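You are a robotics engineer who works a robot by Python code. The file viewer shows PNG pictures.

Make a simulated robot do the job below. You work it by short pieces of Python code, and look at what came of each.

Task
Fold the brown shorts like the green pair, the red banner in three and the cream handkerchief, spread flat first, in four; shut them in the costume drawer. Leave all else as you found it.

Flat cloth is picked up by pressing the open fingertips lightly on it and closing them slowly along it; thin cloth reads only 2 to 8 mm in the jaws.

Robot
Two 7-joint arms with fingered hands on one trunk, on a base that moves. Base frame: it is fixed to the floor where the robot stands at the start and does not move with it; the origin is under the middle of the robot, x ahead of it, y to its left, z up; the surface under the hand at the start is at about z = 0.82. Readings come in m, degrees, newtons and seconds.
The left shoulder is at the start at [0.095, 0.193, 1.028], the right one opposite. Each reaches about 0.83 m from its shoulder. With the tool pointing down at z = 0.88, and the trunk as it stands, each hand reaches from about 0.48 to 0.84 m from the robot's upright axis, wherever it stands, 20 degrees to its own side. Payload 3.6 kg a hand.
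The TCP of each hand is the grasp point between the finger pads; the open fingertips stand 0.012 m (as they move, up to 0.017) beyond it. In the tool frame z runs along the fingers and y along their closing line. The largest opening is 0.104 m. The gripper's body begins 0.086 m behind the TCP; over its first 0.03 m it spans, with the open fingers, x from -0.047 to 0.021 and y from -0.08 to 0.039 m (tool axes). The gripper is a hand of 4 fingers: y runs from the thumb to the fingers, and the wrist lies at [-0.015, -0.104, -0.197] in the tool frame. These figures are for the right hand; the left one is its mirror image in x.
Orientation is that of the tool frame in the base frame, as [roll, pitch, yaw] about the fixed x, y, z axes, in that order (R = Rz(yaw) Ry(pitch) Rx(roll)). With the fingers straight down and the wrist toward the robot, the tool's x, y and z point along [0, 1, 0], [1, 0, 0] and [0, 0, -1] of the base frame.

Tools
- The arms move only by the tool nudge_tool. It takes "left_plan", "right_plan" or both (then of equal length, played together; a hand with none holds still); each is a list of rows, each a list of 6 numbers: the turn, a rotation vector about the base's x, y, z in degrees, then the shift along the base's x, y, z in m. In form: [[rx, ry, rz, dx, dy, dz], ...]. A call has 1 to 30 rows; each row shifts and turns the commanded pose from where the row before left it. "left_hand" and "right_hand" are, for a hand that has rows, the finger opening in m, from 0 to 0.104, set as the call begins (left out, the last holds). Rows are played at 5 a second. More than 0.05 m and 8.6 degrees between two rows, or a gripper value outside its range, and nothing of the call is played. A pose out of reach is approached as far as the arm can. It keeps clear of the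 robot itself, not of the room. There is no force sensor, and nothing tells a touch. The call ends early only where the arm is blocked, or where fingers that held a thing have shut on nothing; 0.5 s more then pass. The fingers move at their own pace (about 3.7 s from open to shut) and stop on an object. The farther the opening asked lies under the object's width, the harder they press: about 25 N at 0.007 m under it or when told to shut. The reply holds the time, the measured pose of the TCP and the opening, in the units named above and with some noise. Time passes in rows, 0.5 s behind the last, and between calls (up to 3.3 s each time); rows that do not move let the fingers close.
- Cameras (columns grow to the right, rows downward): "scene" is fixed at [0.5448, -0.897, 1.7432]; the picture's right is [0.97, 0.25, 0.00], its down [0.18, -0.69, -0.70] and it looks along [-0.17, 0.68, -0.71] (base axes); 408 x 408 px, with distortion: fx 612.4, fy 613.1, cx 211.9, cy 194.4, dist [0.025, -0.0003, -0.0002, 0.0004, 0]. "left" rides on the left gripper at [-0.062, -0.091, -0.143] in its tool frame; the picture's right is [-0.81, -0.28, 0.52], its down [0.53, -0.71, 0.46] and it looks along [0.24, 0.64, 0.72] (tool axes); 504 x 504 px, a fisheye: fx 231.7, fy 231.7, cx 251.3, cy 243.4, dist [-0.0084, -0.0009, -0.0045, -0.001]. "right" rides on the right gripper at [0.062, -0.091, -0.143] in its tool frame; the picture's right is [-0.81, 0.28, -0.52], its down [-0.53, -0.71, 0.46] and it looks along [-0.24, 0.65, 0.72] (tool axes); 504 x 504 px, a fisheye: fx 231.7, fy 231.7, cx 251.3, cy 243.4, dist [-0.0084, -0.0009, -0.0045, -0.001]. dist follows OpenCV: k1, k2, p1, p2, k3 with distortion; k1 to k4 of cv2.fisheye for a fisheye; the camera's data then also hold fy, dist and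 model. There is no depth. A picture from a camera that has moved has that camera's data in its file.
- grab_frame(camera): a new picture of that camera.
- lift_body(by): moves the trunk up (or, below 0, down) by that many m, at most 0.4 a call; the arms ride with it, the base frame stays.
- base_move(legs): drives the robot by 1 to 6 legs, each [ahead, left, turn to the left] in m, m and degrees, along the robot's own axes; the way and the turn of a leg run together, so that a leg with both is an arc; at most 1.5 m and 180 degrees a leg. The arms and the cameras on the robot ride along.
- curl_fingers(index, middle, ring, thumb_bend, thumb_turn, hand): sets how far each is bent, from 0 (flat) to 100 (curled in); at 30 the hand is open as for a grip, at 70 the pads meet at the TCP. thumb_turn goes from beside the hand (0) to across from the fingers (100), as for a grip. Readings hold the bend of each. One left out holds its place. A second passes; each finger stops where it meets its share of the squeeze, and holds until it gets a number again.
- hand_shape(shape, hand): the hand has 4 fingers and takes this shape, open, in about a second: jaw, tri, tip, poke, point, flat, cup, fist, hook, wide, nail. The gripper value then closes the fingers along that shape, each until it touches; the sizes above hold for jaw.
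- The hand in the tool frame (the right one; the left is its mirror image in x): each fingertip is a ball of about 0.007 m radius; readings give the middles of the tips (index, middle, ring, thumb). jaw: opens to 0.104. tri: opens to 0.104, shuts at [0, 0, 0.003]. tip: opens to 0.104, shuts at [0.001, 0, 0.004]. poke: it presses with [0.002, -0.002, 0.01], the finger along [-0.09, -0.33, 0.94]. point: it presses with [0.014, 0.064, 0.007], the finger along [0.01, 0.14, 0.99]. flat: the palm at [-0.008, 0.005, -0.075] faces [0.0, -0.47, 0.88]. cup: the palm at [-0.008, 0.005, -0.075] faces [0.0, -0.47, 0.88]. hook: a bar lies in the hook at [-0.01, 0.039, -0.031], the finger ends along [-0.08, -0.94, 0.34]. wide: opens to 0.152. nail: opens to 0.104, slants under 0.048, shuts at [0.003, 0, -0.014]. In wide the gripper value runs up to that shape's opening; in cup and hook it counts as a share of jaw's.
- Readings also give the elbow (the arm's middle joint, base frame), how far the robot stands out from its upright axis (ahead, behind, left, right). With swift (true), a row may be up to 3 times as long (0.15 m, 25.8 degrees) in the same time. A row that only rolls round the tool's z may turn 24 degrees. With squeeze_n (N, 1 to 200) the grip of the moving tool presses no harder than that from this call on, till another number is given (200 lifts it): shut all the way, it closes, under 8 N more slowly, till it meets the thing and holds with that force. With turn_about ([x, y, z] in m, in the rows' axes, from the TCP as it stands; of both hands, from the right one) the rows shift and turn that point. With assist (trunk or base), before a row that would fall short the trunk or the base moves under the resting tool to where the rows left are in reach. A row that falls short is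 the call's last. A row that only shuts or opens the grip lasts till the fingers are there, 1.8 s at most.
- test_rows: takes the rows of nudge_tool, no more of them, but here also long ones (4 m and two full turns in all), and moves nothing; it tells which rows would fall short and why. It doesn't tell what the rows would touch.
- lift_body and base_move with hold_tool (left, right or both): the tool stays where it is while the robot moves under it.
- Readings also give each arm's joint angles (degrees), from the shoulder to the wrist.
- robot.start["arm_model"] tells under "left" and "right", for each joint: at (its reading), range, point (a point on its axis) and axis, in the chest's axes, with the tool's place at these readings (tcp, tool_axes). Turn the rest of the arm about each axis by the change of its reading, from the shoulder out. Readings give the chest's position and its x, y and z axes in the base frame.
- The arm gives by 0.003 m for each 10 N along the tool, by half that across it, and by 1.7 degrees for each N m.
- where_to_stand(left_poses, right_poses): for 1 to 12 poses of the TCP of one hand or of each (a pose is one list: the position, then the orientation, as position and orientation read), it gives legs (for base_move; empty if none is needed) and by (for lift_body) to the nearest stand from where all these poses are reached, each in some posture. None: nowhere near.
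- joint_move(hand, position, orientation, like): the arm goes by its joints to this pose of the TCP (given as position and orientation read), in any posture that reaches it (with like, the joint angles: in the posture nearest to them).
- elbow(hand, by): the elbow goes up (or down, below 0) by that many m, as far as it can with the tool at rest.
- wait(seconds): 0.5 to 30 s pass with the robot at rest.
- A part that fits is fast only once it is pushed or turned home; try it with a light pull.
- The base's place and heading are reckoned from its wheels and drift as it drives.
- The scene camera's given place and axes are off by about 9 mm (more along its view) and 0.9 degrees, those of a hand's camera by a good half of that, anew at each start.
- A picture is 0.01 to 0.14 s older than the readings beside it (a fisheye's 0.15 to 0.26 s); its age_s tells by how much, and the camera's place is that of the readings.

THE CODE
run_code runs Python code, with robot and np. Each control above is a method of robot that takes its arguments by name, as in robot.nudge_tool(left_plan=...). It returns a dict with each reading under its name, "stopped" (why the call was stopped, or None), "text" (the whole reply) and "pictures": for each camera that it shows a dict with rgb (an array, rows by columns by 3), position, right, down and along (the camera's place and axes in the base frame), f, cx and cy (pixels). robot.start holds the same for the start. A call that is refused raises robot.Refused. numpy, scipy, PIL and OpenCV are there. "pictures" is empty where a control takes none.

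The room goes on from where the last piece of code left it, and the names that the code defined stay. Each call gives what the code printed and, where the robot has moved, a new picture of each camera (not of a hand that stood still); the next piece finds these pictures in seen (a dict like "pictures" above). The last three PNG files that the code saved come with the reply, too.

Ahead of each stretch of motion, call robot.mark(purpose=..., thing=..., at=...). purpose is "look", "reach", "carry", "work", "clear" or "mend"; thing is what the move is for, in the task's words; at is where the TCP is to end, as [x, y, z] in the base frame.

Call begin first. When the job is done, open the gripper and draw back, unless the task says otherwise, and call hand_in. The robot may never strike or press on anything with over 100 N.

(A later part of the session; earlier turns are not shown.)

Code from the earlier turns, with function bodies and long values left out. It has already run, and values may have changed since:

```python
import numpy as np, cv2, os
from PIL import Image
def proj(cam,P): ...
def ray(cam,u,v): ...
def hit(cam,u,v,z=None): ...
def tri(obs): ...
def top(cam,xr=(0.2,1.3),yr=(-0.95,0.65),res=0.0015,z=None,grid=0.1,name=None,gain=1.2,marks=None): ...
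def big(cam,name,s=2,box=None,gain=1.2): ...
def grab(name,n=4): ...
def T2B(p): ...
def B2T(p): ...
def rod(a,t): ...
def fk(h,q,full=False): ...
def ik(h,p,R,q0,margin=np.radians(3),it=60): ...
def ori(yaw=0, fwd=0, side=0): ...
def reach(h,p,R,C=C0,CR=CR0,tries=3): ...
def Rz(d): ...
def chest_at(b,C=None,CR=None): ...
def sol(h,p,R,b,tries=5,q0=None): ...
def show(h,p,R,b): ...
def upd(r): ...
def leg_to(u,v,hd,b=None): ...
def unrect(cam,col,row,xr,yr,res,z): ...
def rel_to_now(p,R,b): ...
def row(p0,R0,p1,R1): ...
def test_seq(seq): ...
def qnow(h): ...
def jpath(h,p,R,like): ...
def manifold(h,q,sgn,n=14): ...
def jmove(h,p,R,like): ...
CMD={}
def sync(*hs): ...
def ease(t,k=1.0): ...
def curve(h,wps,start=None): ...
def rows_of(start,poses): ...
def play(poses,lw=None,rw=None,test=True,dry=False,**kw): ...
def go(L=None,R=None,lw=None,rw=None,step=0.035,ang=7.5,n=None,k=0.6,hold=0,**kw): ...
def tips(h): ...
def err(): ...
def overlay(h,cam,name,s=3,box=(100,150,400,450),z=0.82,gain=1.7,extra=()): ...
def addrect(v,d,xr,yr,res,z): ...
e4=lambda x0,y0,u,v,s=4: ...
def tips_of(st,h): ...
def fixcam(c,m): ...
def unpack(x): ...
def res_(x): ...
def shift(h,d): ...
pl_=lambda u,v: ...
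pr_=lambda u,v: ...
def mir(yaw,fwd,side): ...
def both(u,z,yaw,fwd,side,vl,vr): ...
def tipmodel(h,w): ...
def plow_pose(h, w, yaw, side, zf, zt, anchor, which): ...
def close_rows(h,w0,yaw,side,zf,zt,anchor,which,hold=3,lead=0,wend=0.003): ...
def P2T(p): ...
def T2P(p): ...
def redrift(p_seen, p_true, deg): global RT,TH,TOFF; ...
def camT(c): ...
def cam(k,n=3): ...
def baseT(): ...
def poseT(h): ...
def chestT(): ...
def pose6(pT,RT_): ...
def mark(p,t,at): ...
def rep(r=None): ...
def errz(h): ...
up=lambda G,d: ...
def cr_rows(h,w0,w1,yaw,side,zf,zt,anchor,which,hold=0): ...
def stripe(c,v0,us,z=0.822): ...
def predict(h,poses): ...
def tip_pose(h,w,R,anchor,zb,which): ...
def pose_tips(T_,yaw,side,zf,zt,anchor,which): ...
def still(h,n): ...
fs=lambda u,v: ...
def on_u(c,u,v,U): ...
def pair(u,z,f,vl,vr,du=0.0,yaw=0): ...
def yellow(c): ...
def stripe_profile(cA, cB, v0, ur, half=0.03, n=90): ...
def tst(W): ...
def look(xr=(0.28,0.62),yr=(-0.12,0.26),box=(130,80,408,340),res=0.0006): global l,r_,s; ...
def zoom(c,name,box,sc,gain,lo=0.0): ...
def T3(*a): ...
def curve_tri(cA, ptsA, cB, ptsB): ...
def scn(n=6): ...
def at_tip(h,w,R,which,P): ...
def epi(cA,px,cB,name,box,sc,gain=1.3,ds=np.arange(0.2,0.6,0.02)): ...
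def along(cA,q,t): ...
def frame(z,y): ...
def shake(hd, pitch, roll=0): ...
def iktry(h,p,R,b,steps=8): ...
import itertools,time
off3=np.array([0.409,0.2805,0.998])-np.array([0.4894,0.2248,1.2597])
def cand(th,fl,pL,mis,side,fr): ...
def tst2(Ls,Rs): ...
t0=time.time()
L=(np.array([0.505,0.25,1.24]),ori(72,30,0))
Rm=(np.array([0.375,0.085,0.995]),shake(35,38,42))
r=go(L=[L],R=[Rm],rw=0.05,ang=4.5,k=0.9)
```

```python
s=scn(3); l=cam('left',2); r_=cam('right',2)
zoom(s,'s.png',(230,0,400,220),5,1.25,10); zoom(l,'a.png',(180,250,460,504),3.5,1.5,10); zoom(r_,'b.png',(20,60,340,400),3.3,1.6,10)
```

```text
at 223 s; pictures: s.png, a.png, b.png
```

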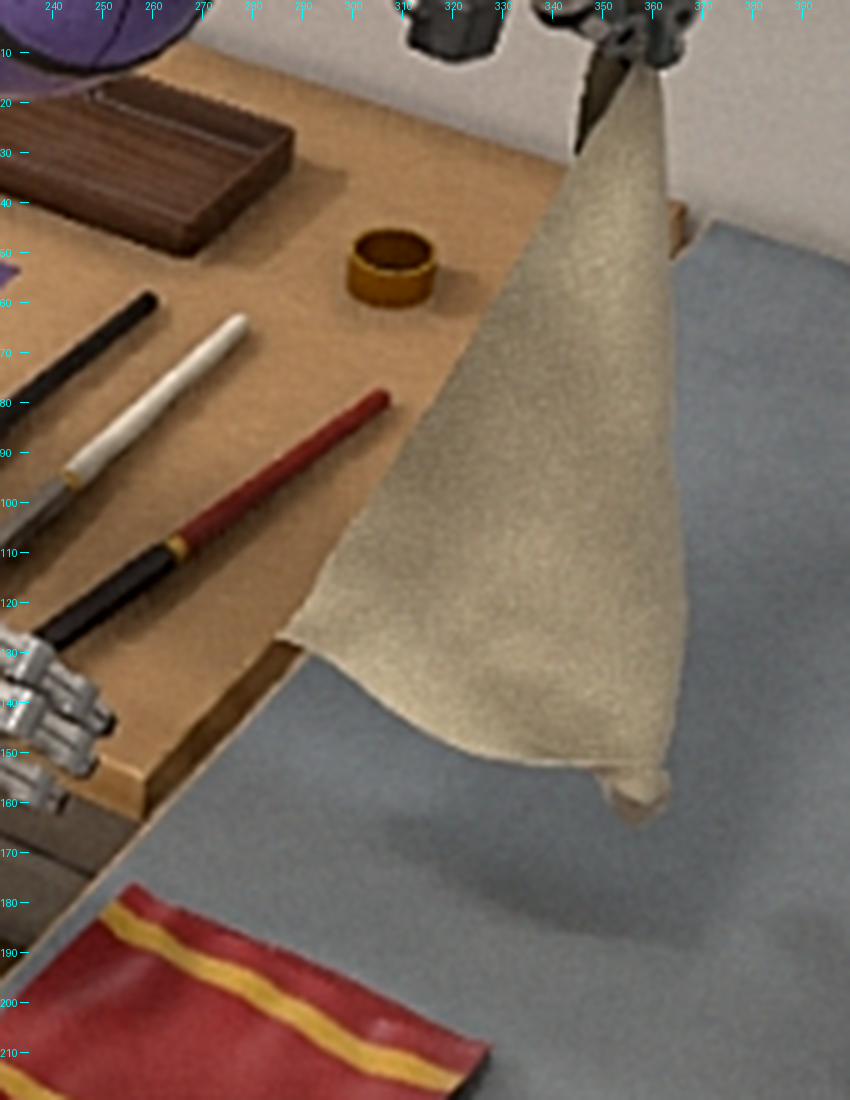

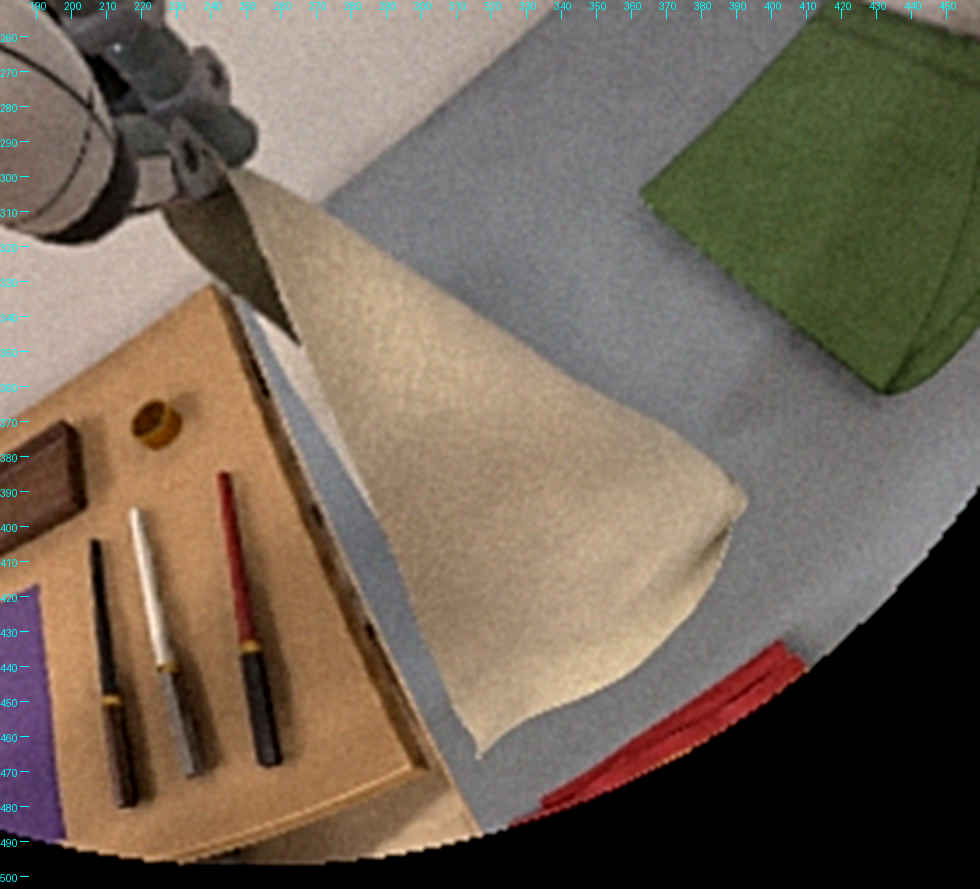

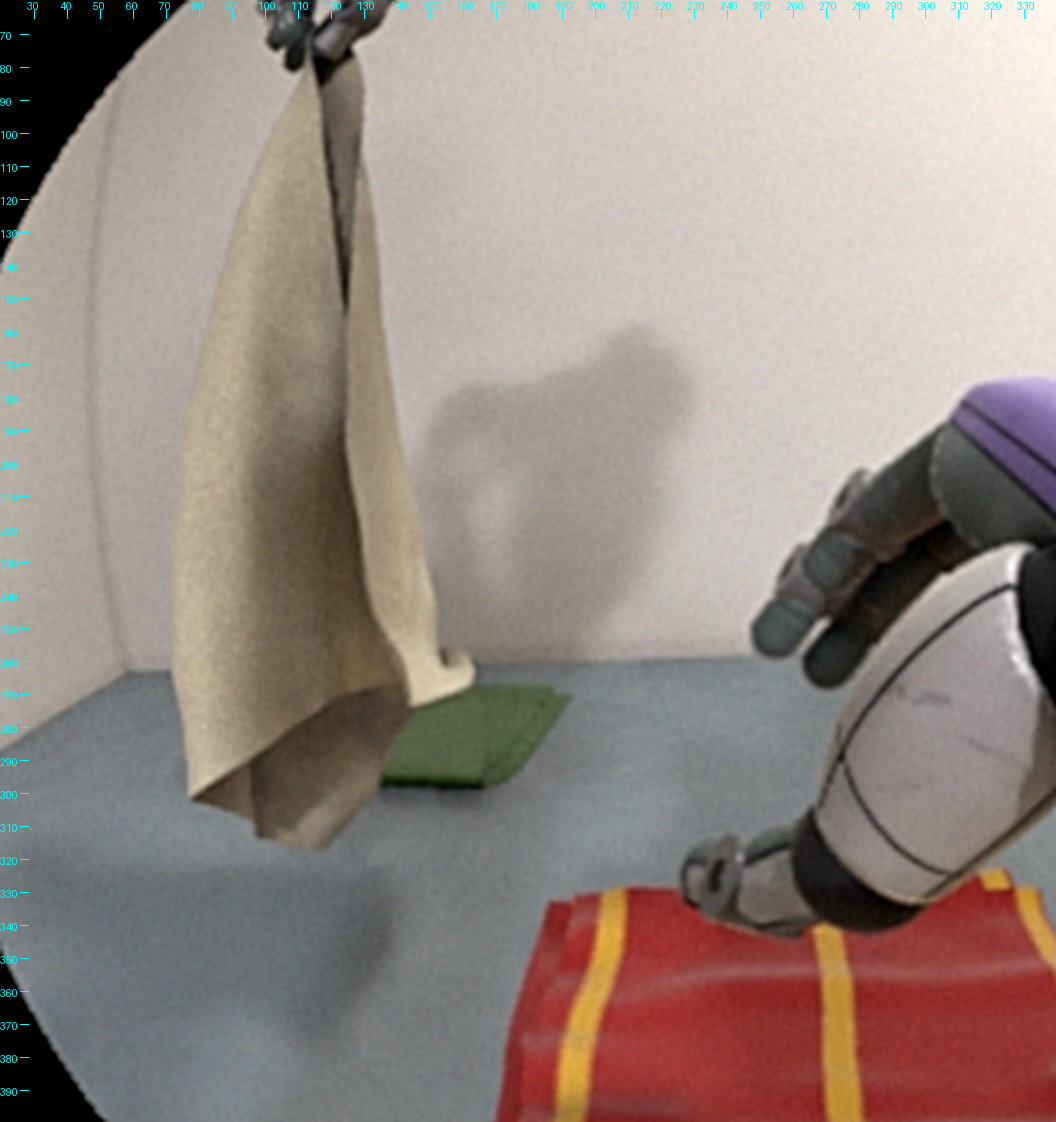

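```python
print(T3((l,316.3,466.5),(s,284.2,126.7),(r_,143.5,273.5)),T3((s,284.2,126.7),(r_,143.5,273.5)),T3((l,316.3,466.5),(r_,143.5,273.5)))
print('up edge',np.round(curve_tri(s,[(289,121),(293,112),(299,103),(305,91),(314,79),(324,64)],r_,[(143.5,273.5),(141,260),(135,249),(131,238),(129,220),(125,195),(124.5,160),(127,125)]),3))
print('low edge',np.round(curve_tri(s,[(291,129),(299,134),(307,141),(316,147),(326,151)],l,[(316.3,466.5),(323,458),(333,453),(345,448),(357,443),(368,435),(378,423),(386,410)]),3))
print(np.round(tips('right'),3), np.round(r_['position'],3))
```

```text
(array([0.4191, 0.1866, 0.9863]), array([0.0009, 0.001 , 0.0003])) (array([0.4183, 0.1863, 0.9866]), array([0.0003, 0.0003])) (array([0.4199, 0.1869, 0.9862]), array([0.0002, 0.0002]))
up edge [[0.425 0.19  1.001 0.   ]
 [0.428 0.198 1.019 0.   ]
 [0.436 0.202 1.041 0.   ]
 [0.443 0.207 1.069 0.   ]
 [0.455 0.212 1.098 0.   ]
 [0.468 0.216 1.132 0.   ]]
low edge [[0.429 0.194 0.98  0.   ]
 [0.447 0.196 0.975 0.   ]
 [0.467 0.192 0.969 0.   ]
 [0.488 0.19  0.966 0.   ]
 [0.509 0.193 0.963 0.   ]]
[[0.402 0.081 1.012]
 [0.401 0.067 1.002]
 [0.4   0.051 0.996]
 [0.352 0.099 0.975]] [0.216 0.102 1.066]
at 223 s; pictures: none, as the robot has not moved
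```

```python
g=np.array([0.438,0.197,0.994]); d=np.array([0.95,0.1,-0.3])
for hdg,pitch,roll in((12,30,20),(15,30,22),(18,33,24),(22,35,25),(26,38,28)):
    R=shake(hdg,pitch,roll); pre=(g-0.045*d,R)
    t=robot.test_rows(right_plan=rows_of(CMD['right'],[pre,(g,R)]))['text']; print(hdg,pitch,roll,t[:120])
    if t.startswith('every'): break
print(predict('right',[pre,(g,R)]))
mark('reach','cream handkerchief',g)
r=go(R=[pre,(g,R)],step=0.016)
if r is not None:
    rep(r); print(np.round(tips('right'),3))
    s=scn(2); l=cam('left',2); r_=cam('right',2)
    overlay('right',s,'s.png',s=6,box=(220,60,390,190),z=None,gain=1.3)
    overlay('right',l,'a.png',s=5,box=(250,360,420,504),z=None,gain=1.6)
    overlay('right',r_,'b.png',s=4,box=(120,150,370,400),z=None,gain=1.7)
```

```text
12 30 20 right hand would fall short: row 1, 2 (row 1: joint 2, 6 at its end (1 is at the shoulder); short by 0.03 m and 11.0 deg
15 30 22 right hand would fall short: row 1, 2 (row 1: joint 2, 6 at its end (1 is at the shoulder); short by 0.022 m and 7.0 deg
18 33 24 right hand would fall short: row 1, 2 (row 1: joint 2, 6 at its end (1 is at the shoulder); short by 0.015 m and 4.0 deg
22 35 25 every row is in reach
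right fingertips at the last pose, as now bent (base frame): [[0.496, -0.002, 1.007], [0.487, -0.0
(np.float64(0.952), np.float64(0.908), array([ 129.,  -20.,  -87.,   74.,   16., -107.,  141.]))
t 226.4 base [-0.164 -0.025  0.4  ] chest [-0.082 -0.027  1.039] bow 36.5
left [0.502  0.25   1.2387] z [ 0.16  0.48 -0.86] y [0.27 0.82 0.5 ] w 0.0 q [159.1, 1.0, -83.9, 20.9, 24.1, -105.9, 61.2] elb [0.19 0.14 1.2 ]
right [0.4381 0.1975 0.9938] z [ 0.76  0.31 -0.58] y [ 0.56 -0.75  0.35] w 0.0488 q [131.4, -20.1, -88.6, 73.7, 19.3, -106.3, 143.2] elb [ 0.22 -0.08  1.05]
[[0.462 0.179 1.007]
 [0.455 0.169 0.995]
 [0.448 0.156 0.985]
 [0.422 0.222 0.98 ]]
at 226 s; pictures: scene, right, s.png, a.png, b.png
```

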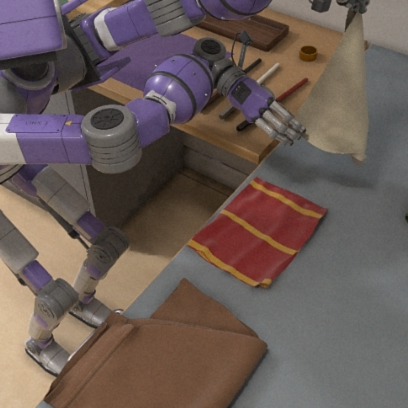

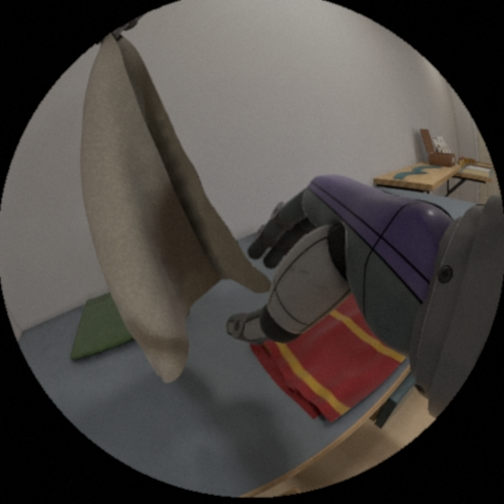

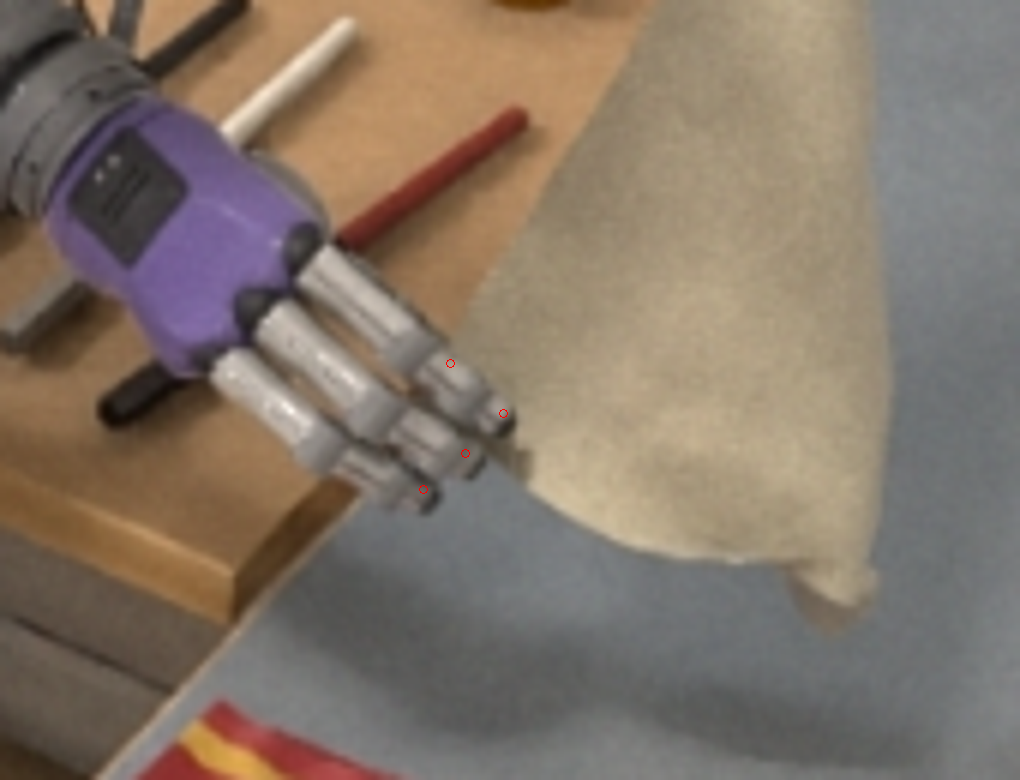

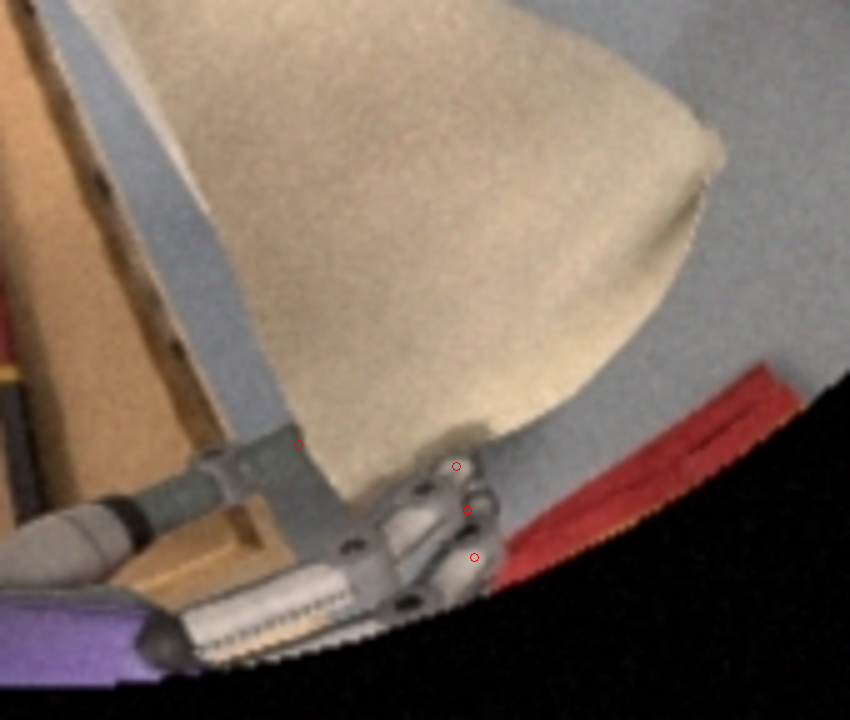

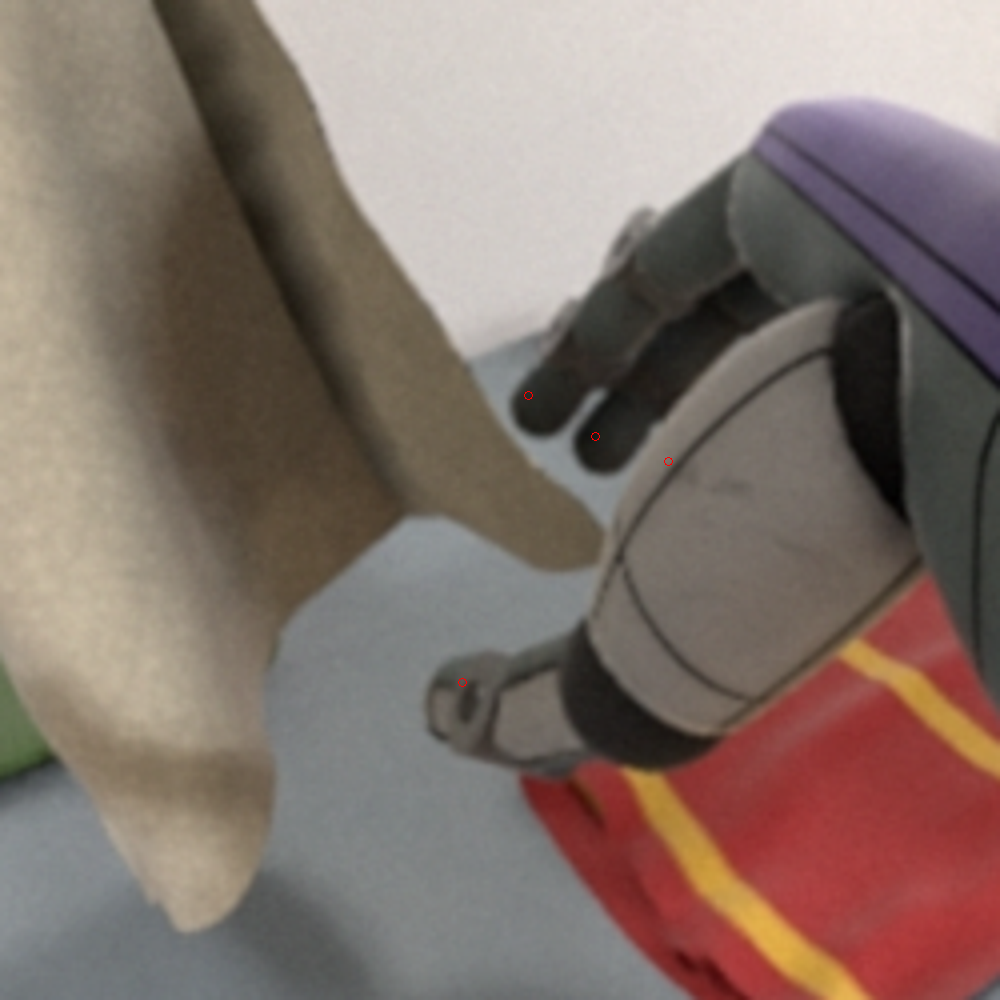

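```python
r=play({'right':still('right',9)},rw=0.0)
rep(r)
s=scn(2); l=cam('left',2); r_=cam('right',2)
overlay('right',s,'s.png',s=6,box=(220,60,390,190),z=None,gain=1.3)
overlay('right',l,'a.png',s=5,box=(250,360,420,504),z=None,gain=1.6)
overlay('right',r_,'b.png',s=4,box=(120,150,370,400),z=None,gain=1.7)
```

```text
t 230.6 base [-0.164 -0.025  0.4  ] chest [-0.082 -0.027  1.039] bow 36.5
left [0.5023 0.2502 1.238 ] z [ 0.16  0.48 -0.86] y [0.27 0.82 0.5 ] w 0.0 q [159.0, 1.1, -83.9, 21.1, 24.0, -106.0, 61.3] elb [0.19 0.14 1.2 ]
right [0.438  0.1975 0.9941] z [ 0.76  0.31 -0.57] y [ 0.57 -0.75  0.34] w 0.0 q [131.4, -20.1, -88.5, 73.7, 19.2, -106.3, 143.2] elb [ 0.22 -0.08  1.05]
at 231 s; pictures: scene, right, s.png, a.png, b.png
```

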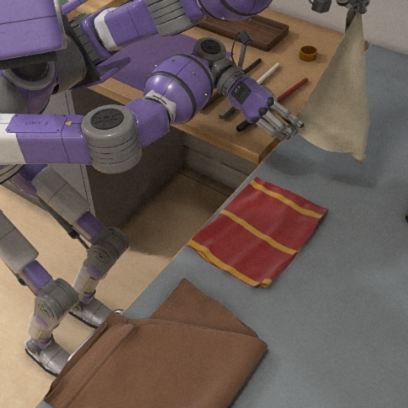

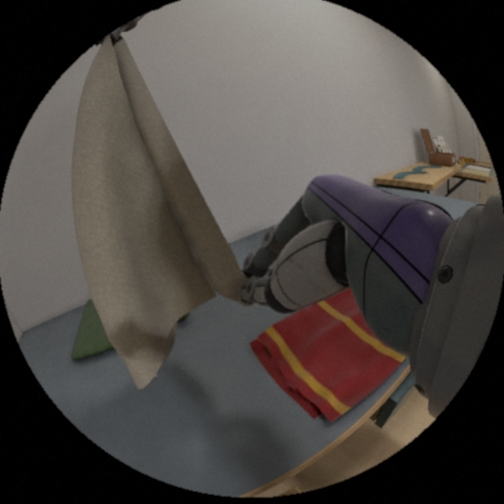

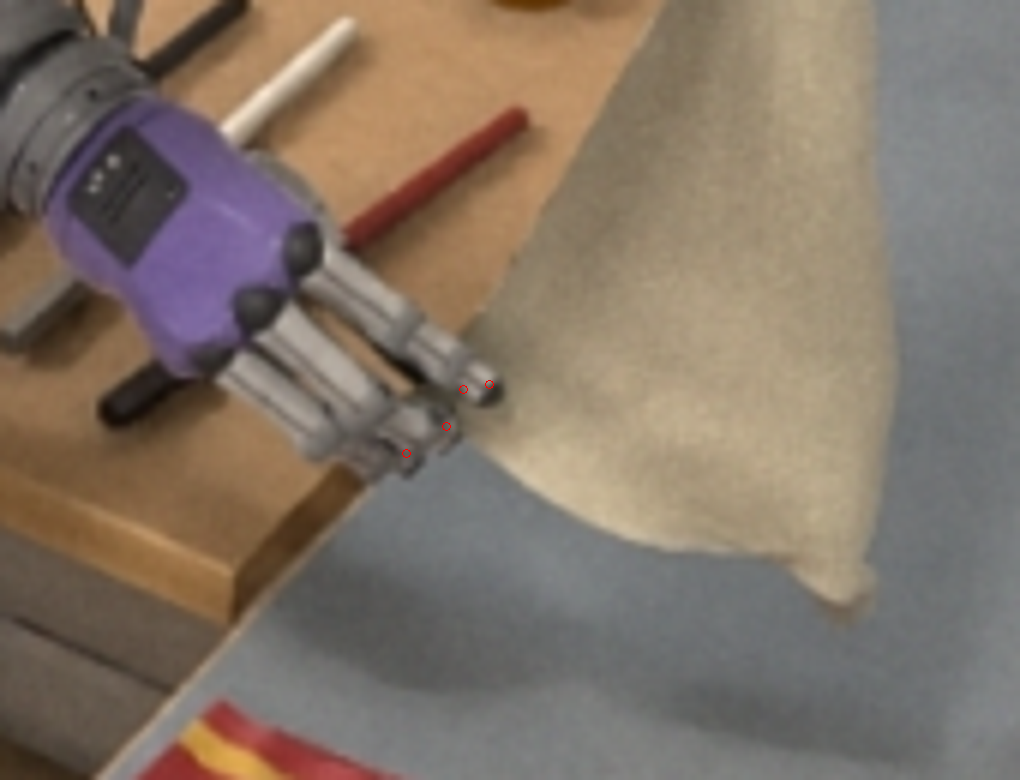

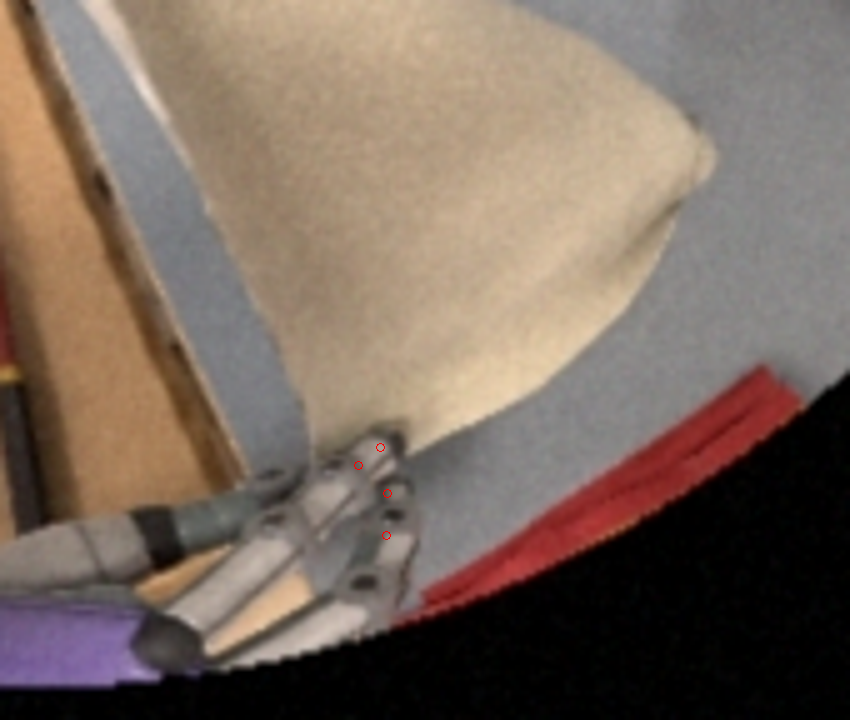

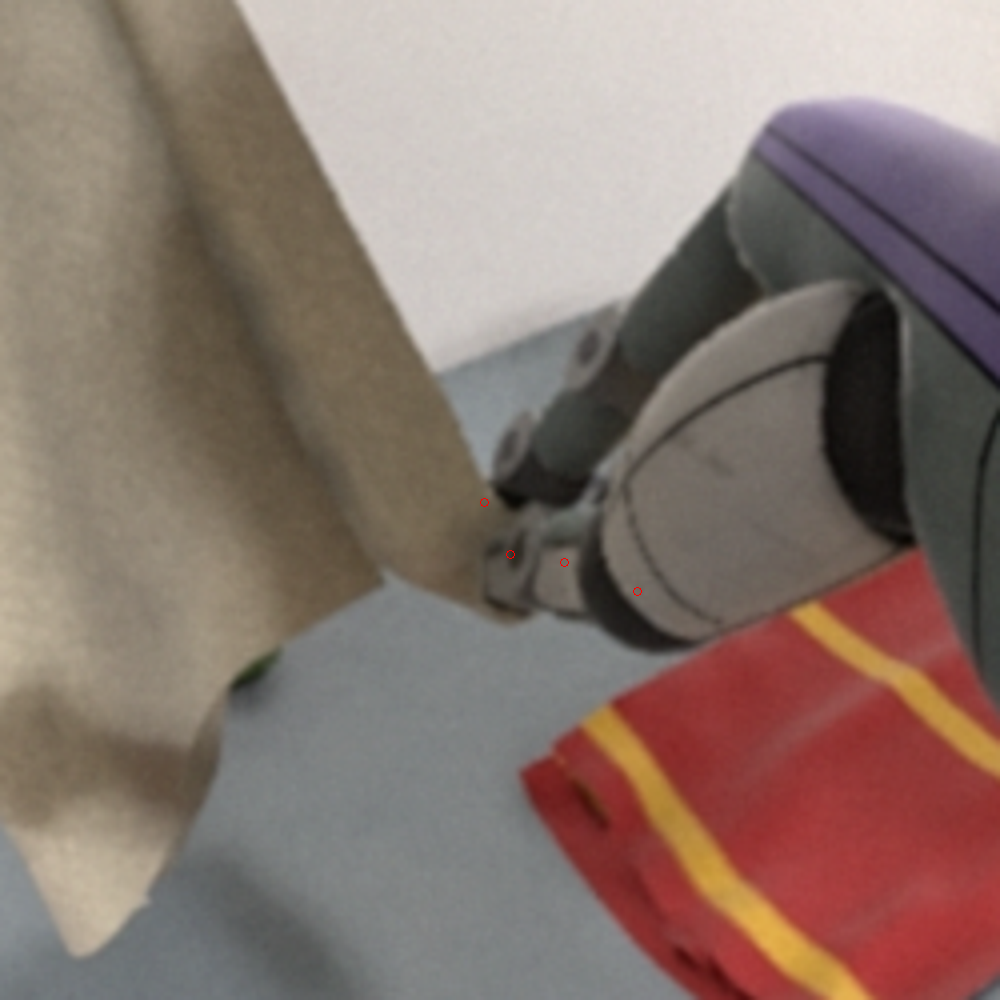

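```python
Lw=[([0.52,0.255,1.235],ori(42,32,0)),([0.555,0.215,1.205],ori(15,34,-6)),([0.60,0.15,1.165],ori(0,35,-12))]
Rw=[([0.46,0.125,1.035],shake(35,38,45)),([0.53,0.0,1.10],ori(-8,36,22)),([0.60,-0.106,1.165],ori(0,35,12))]
cl,cr=curve('left',Lw),curve('right',Rw)
print([round(float(np.linalg.norm(cl(t)[0]-cr(t)[0])),3) for t in np.linspace(0,1,13)])
go(L=Lw,R=Rw,dry=True); print(predict('left',Lw),predict('right',Rw))
```

```text
[0.26, 0.257, 0.252, 0.248, 0.246, 0.244, 0.241, 0.239, 0.24, 0.244, 0.247, 0.25, 0.256]
N 19
TEST: every row is in reach
left fingertips at the last pose, as now bent (base frame): [[0.612, -0.087, 1.164], [0.625, -0.074, 1.16], [0.627, -0.055, 1.16], [0.615, -0.076, 1.161]]
right fingertips at the last pose, as now bent (base frame): [[0.53, -0.312, 1.164], [0.522, -0.33, 1.16], [0.515, -0.344, 1.16], [0.52, -0.317, 1.16]]
(np.float64(1.12), np.float64(1.036), array([138.,  34., -62.,  69.,  57., -58.,  35.])) (np.float64(1.015), np.float64(1.031), array([154.,  27., -92.,  69.,  63., -49.,  56.]))
at 231 s; pictures: scene
```

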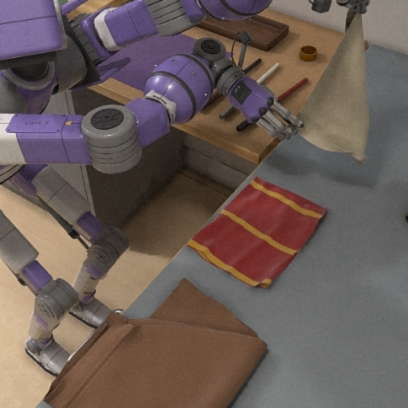

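```python
mark('work','cream handkerchief',Rw[-1][0])
r=go(L=Lw,R=Rw,step=0.025,ang=6)
rep(r)
s=scn(2); l=cam('left',2); r_=cam('right',2)
big(s,'s.png',3.4,box=(150,0,408,320))
I=Image.new('RGB',(1008,504)); I.paste(Image.fromarray(np.clip(l['rgb']*1.4,0,255).astype(np.uint8)),(0,0)); I.paste(Image.fromarray(np.clip(r_['rgb']*1.6,0,255).astype(np.uint8)),(504,0)); I.resize((1612,806),Image.BICUBIC).save('lr.png')
```

```text
t 236.4 base [-0.164 -0.025  0.4  ] chest [-0.082 -0.027  1.041] bow 36.4
left [0.5994 0.1472 1.1647] z [ 0.56 -0.21 -0.8 ] y [0.82 0.   0.57] w 0.0 q [137.9, 34.0, -62.6, 69.2, 57.2, -57.7, 36.0] elb [0.2  0.32 1.1 ]
right [ 0.5997 -0.1037  1.1651] z [ 0.56  0.21 -0.8 ] y [ 0.82 -0.    0.57] w 0.0 q [152.1, 27.0, -88.9, 69.0, 62.0, -50.8, 55.4] elb [ 0.2  -0.33  1.16]
at 238 s; pictures: scene, right, left, s.png, lr.png
```

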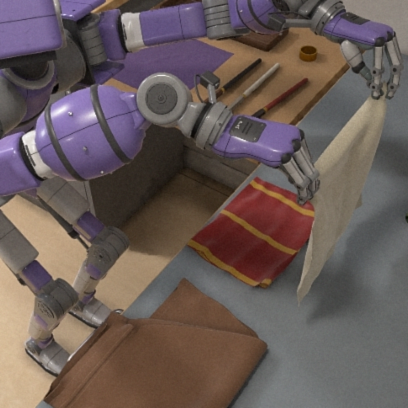

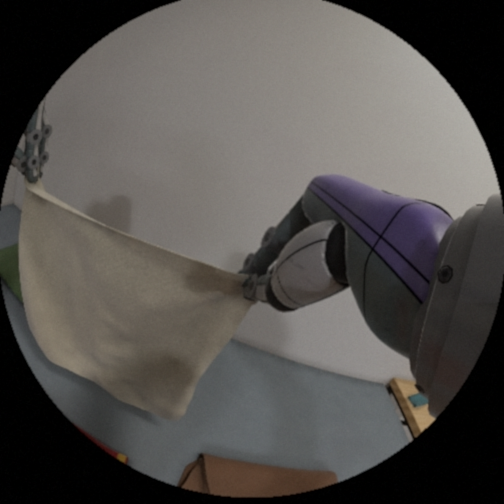

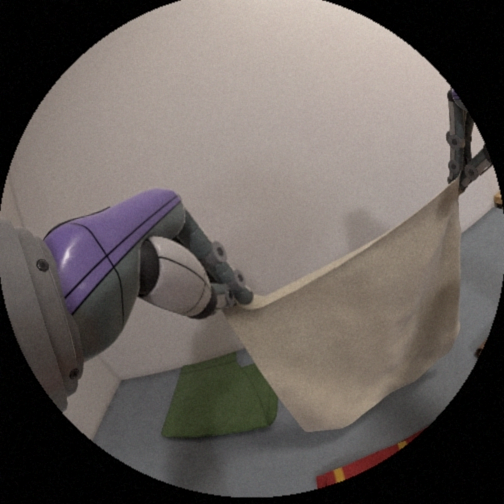

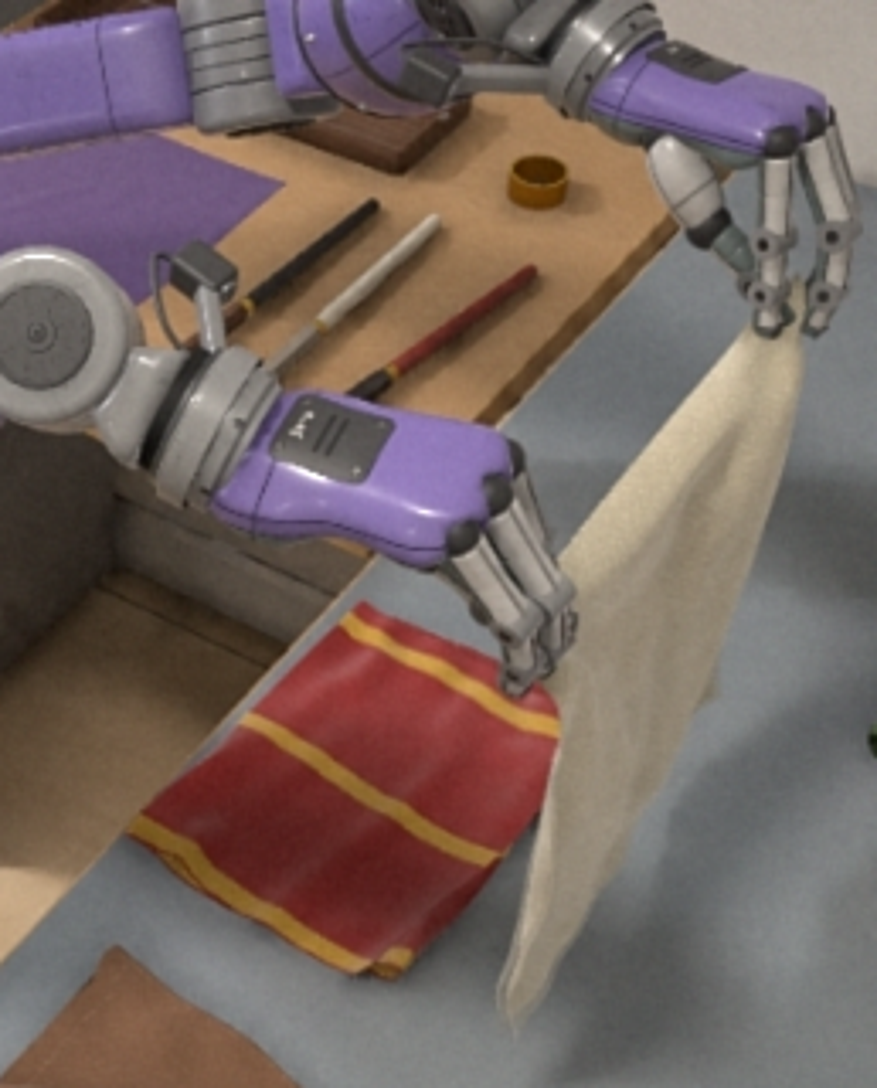

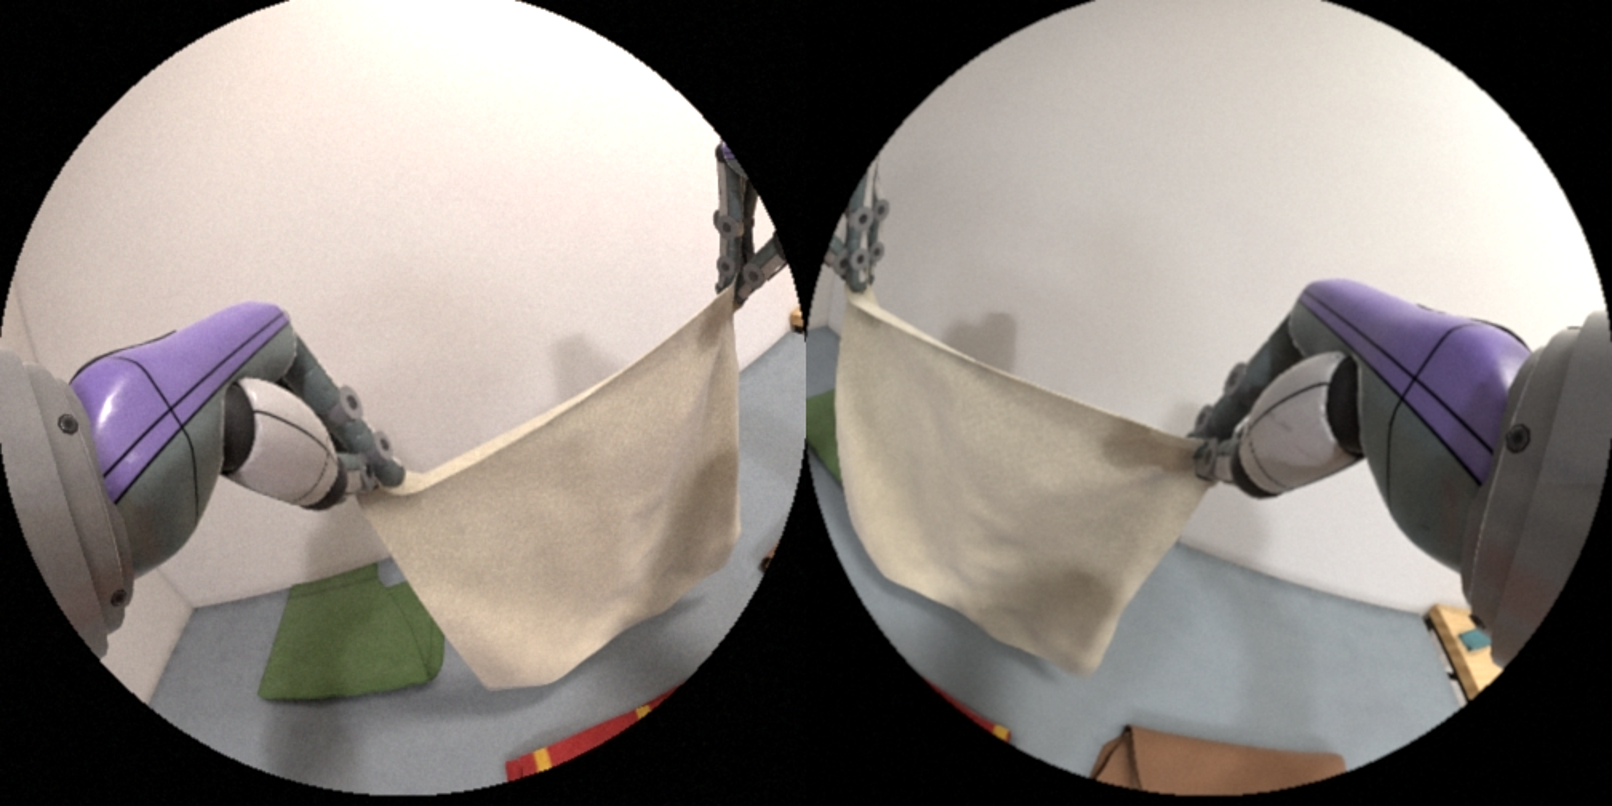

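```python
s=scn(2); l=cam('left',2); r_=cam('right',2)
zoom(l,'a.png',(270,290,490,460),5,1.5,10); zoom(r_,'b.png',(10,300,230,450),5,1.7,10)
b=(0.085,-0.015,0)
def hp(u,z,f,sd,vl=0.147,vr=-0.103): return ([u,vl,z],ori(0,f,-sd)),([u,vr,z],ori(0,f,sd))
S=[hp(0.885,1.115,35,12),hp(0.85,1.075,32,11),hp(0.75,0.975,26,8),hp(0.66,0.89,22,6),hp(0.60,0.842,20,5)]
print(test_seq([(b,*x) for x in S])[:300])
print(np.round(poseT('left')[0]-poseT('right')[0],4))
```

```text
every row is in reach
left fingertips at the last pose, as now bent (base frame): [[0.372, 0.002, 0.839], [0.391, 0.011, 0.837], [0.39, 0.031, 0.84], [0.383, 0.011, 0.842]]
right fingertips at the last pose, as now bent (base frame): [[0.296, -0.227, 0.84], [0.288, -0.246, 0.837], [0.279, -0.259, 0.
[-0.0002  0.2508 -0.0004]
at 238 s; pictures: scene, a.png, b.png
```

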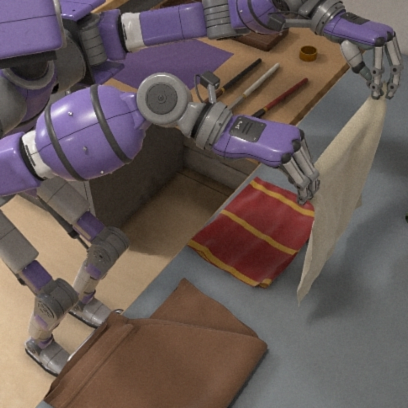

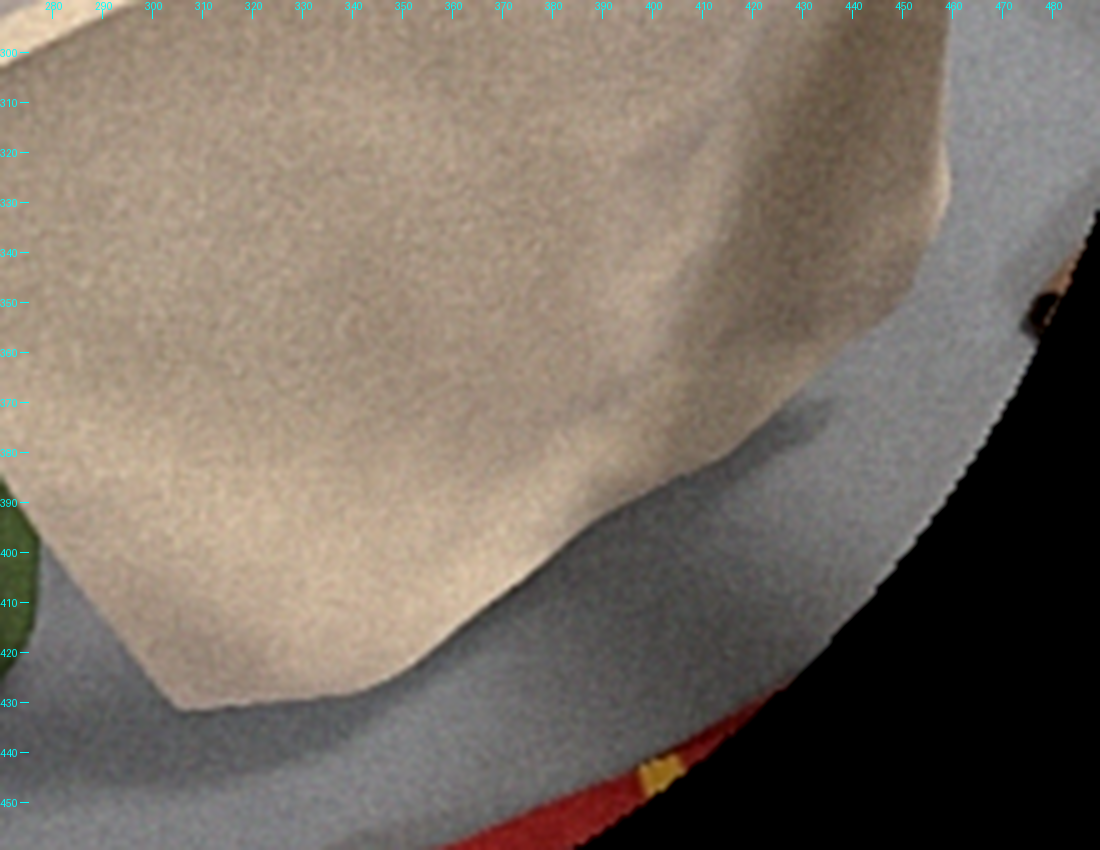

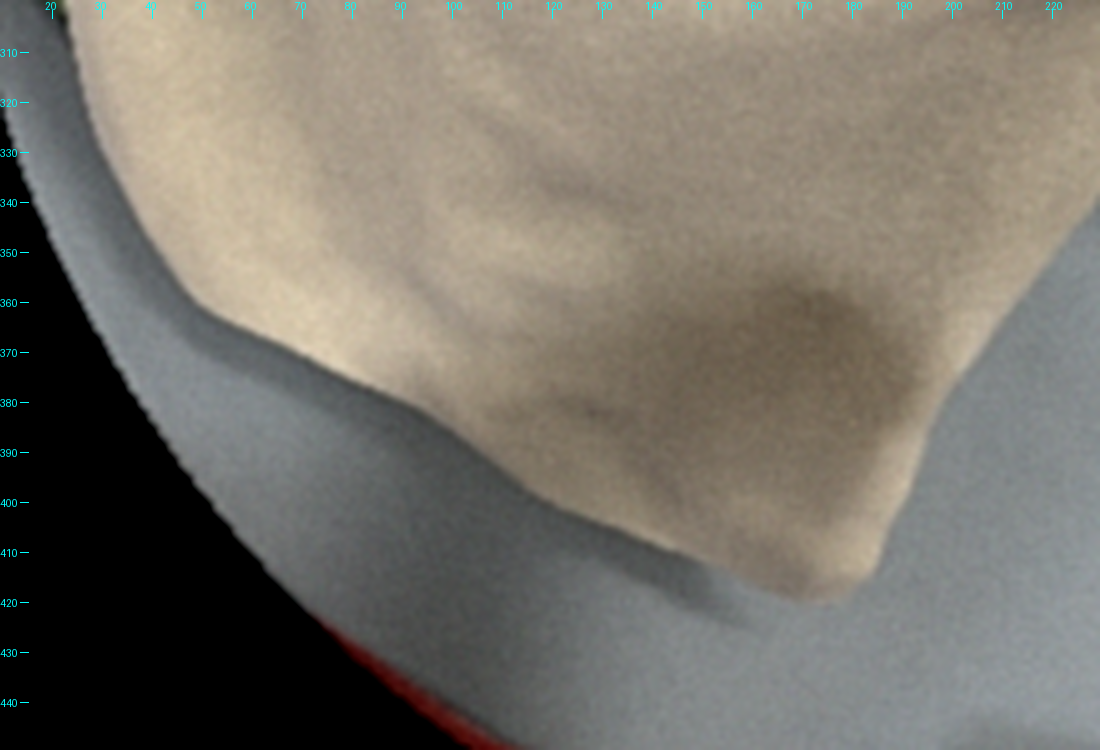

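```python
print(T3((r_,173,420),(l,450,351)),T3((r_,173,420),(s,301,304)),T3((l,305.5,431.5),(s,361.5,206)),T3((l,345,426),(r_,50,361)))
mark('carry','cream handkerchief',[0.85,-0.096,1.165])
r=upd(robot.base_move(legs=[leg_to(0.085,-0.015,0.0)])); sync(); rep(r)
s=scn(2); l=cam('left',2); r_=cam('right',2)
I=Image.new('RGB',(1008,504)); I.paste(Image.fromarray(np.clip(l['rgb']*1.4,0,255).astype(np.uint8)),(0,0)); I.paste(Image.fromarray(np.clip(r_['rgb']*1.6,0,255).astype(np.uint8)),(504,0)); I.resize((1612,806),Image.BICUBIC).save('lr.png')
a=top(l,(0.55,1.02),(-0.3,0.45),0.001,gain=1.5,grid=0.05); b_=top(r_,(0.55,1.02),(-0.45,0.3),0.001,gain=1.7,grid=0.05)
I=Image.new('RGB',(a.width*2,a.height)); I.paste(a,(0,0)); I.paste(b_,(a.width,0)); I.save('t2.png')
```

```text
(array([ 0.6203, -0.104 ,  0.8683]), array([0.0018, 0.0018])) (array([ 0.6153, -0.0996,  0.8901]), array([0.0045, 0.0045])) (array([0.608 , 0.1717, 0.8878]), array([0.0018, 0.0018])) (array([0.5935, 0.1141, 0.8815]), array([0.0016, 0.0016]))
t 240.0 base [ 0.085 -0.015 -0.4  ] chest [ 0.163 -0.015  1.041] bow 36.4
left [0.8456 0.1517 1.1649] z [ 0.56 -0.22 -0.8 ] y [ 0.82 -0.    0.57] w 0.0 q [137.9, 34.0, -62.6, 69.3, 57.2, -57.7, 36.1] elb [0.45 0.33 1.1 ]
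right [ 0.8441 -0.0992  1.1656] z [ 0.56  0.21 -0.8 ] y [ 0.82 -0.    0.57] w 0.0 q [152.1, 26.9, -88.9, 68.9, 62.0, -50.7, 54.9] elb [ 0.44 -0.32  1.16]
at 241 s; pictures: scene, right, left, lr.png, t2.png
```

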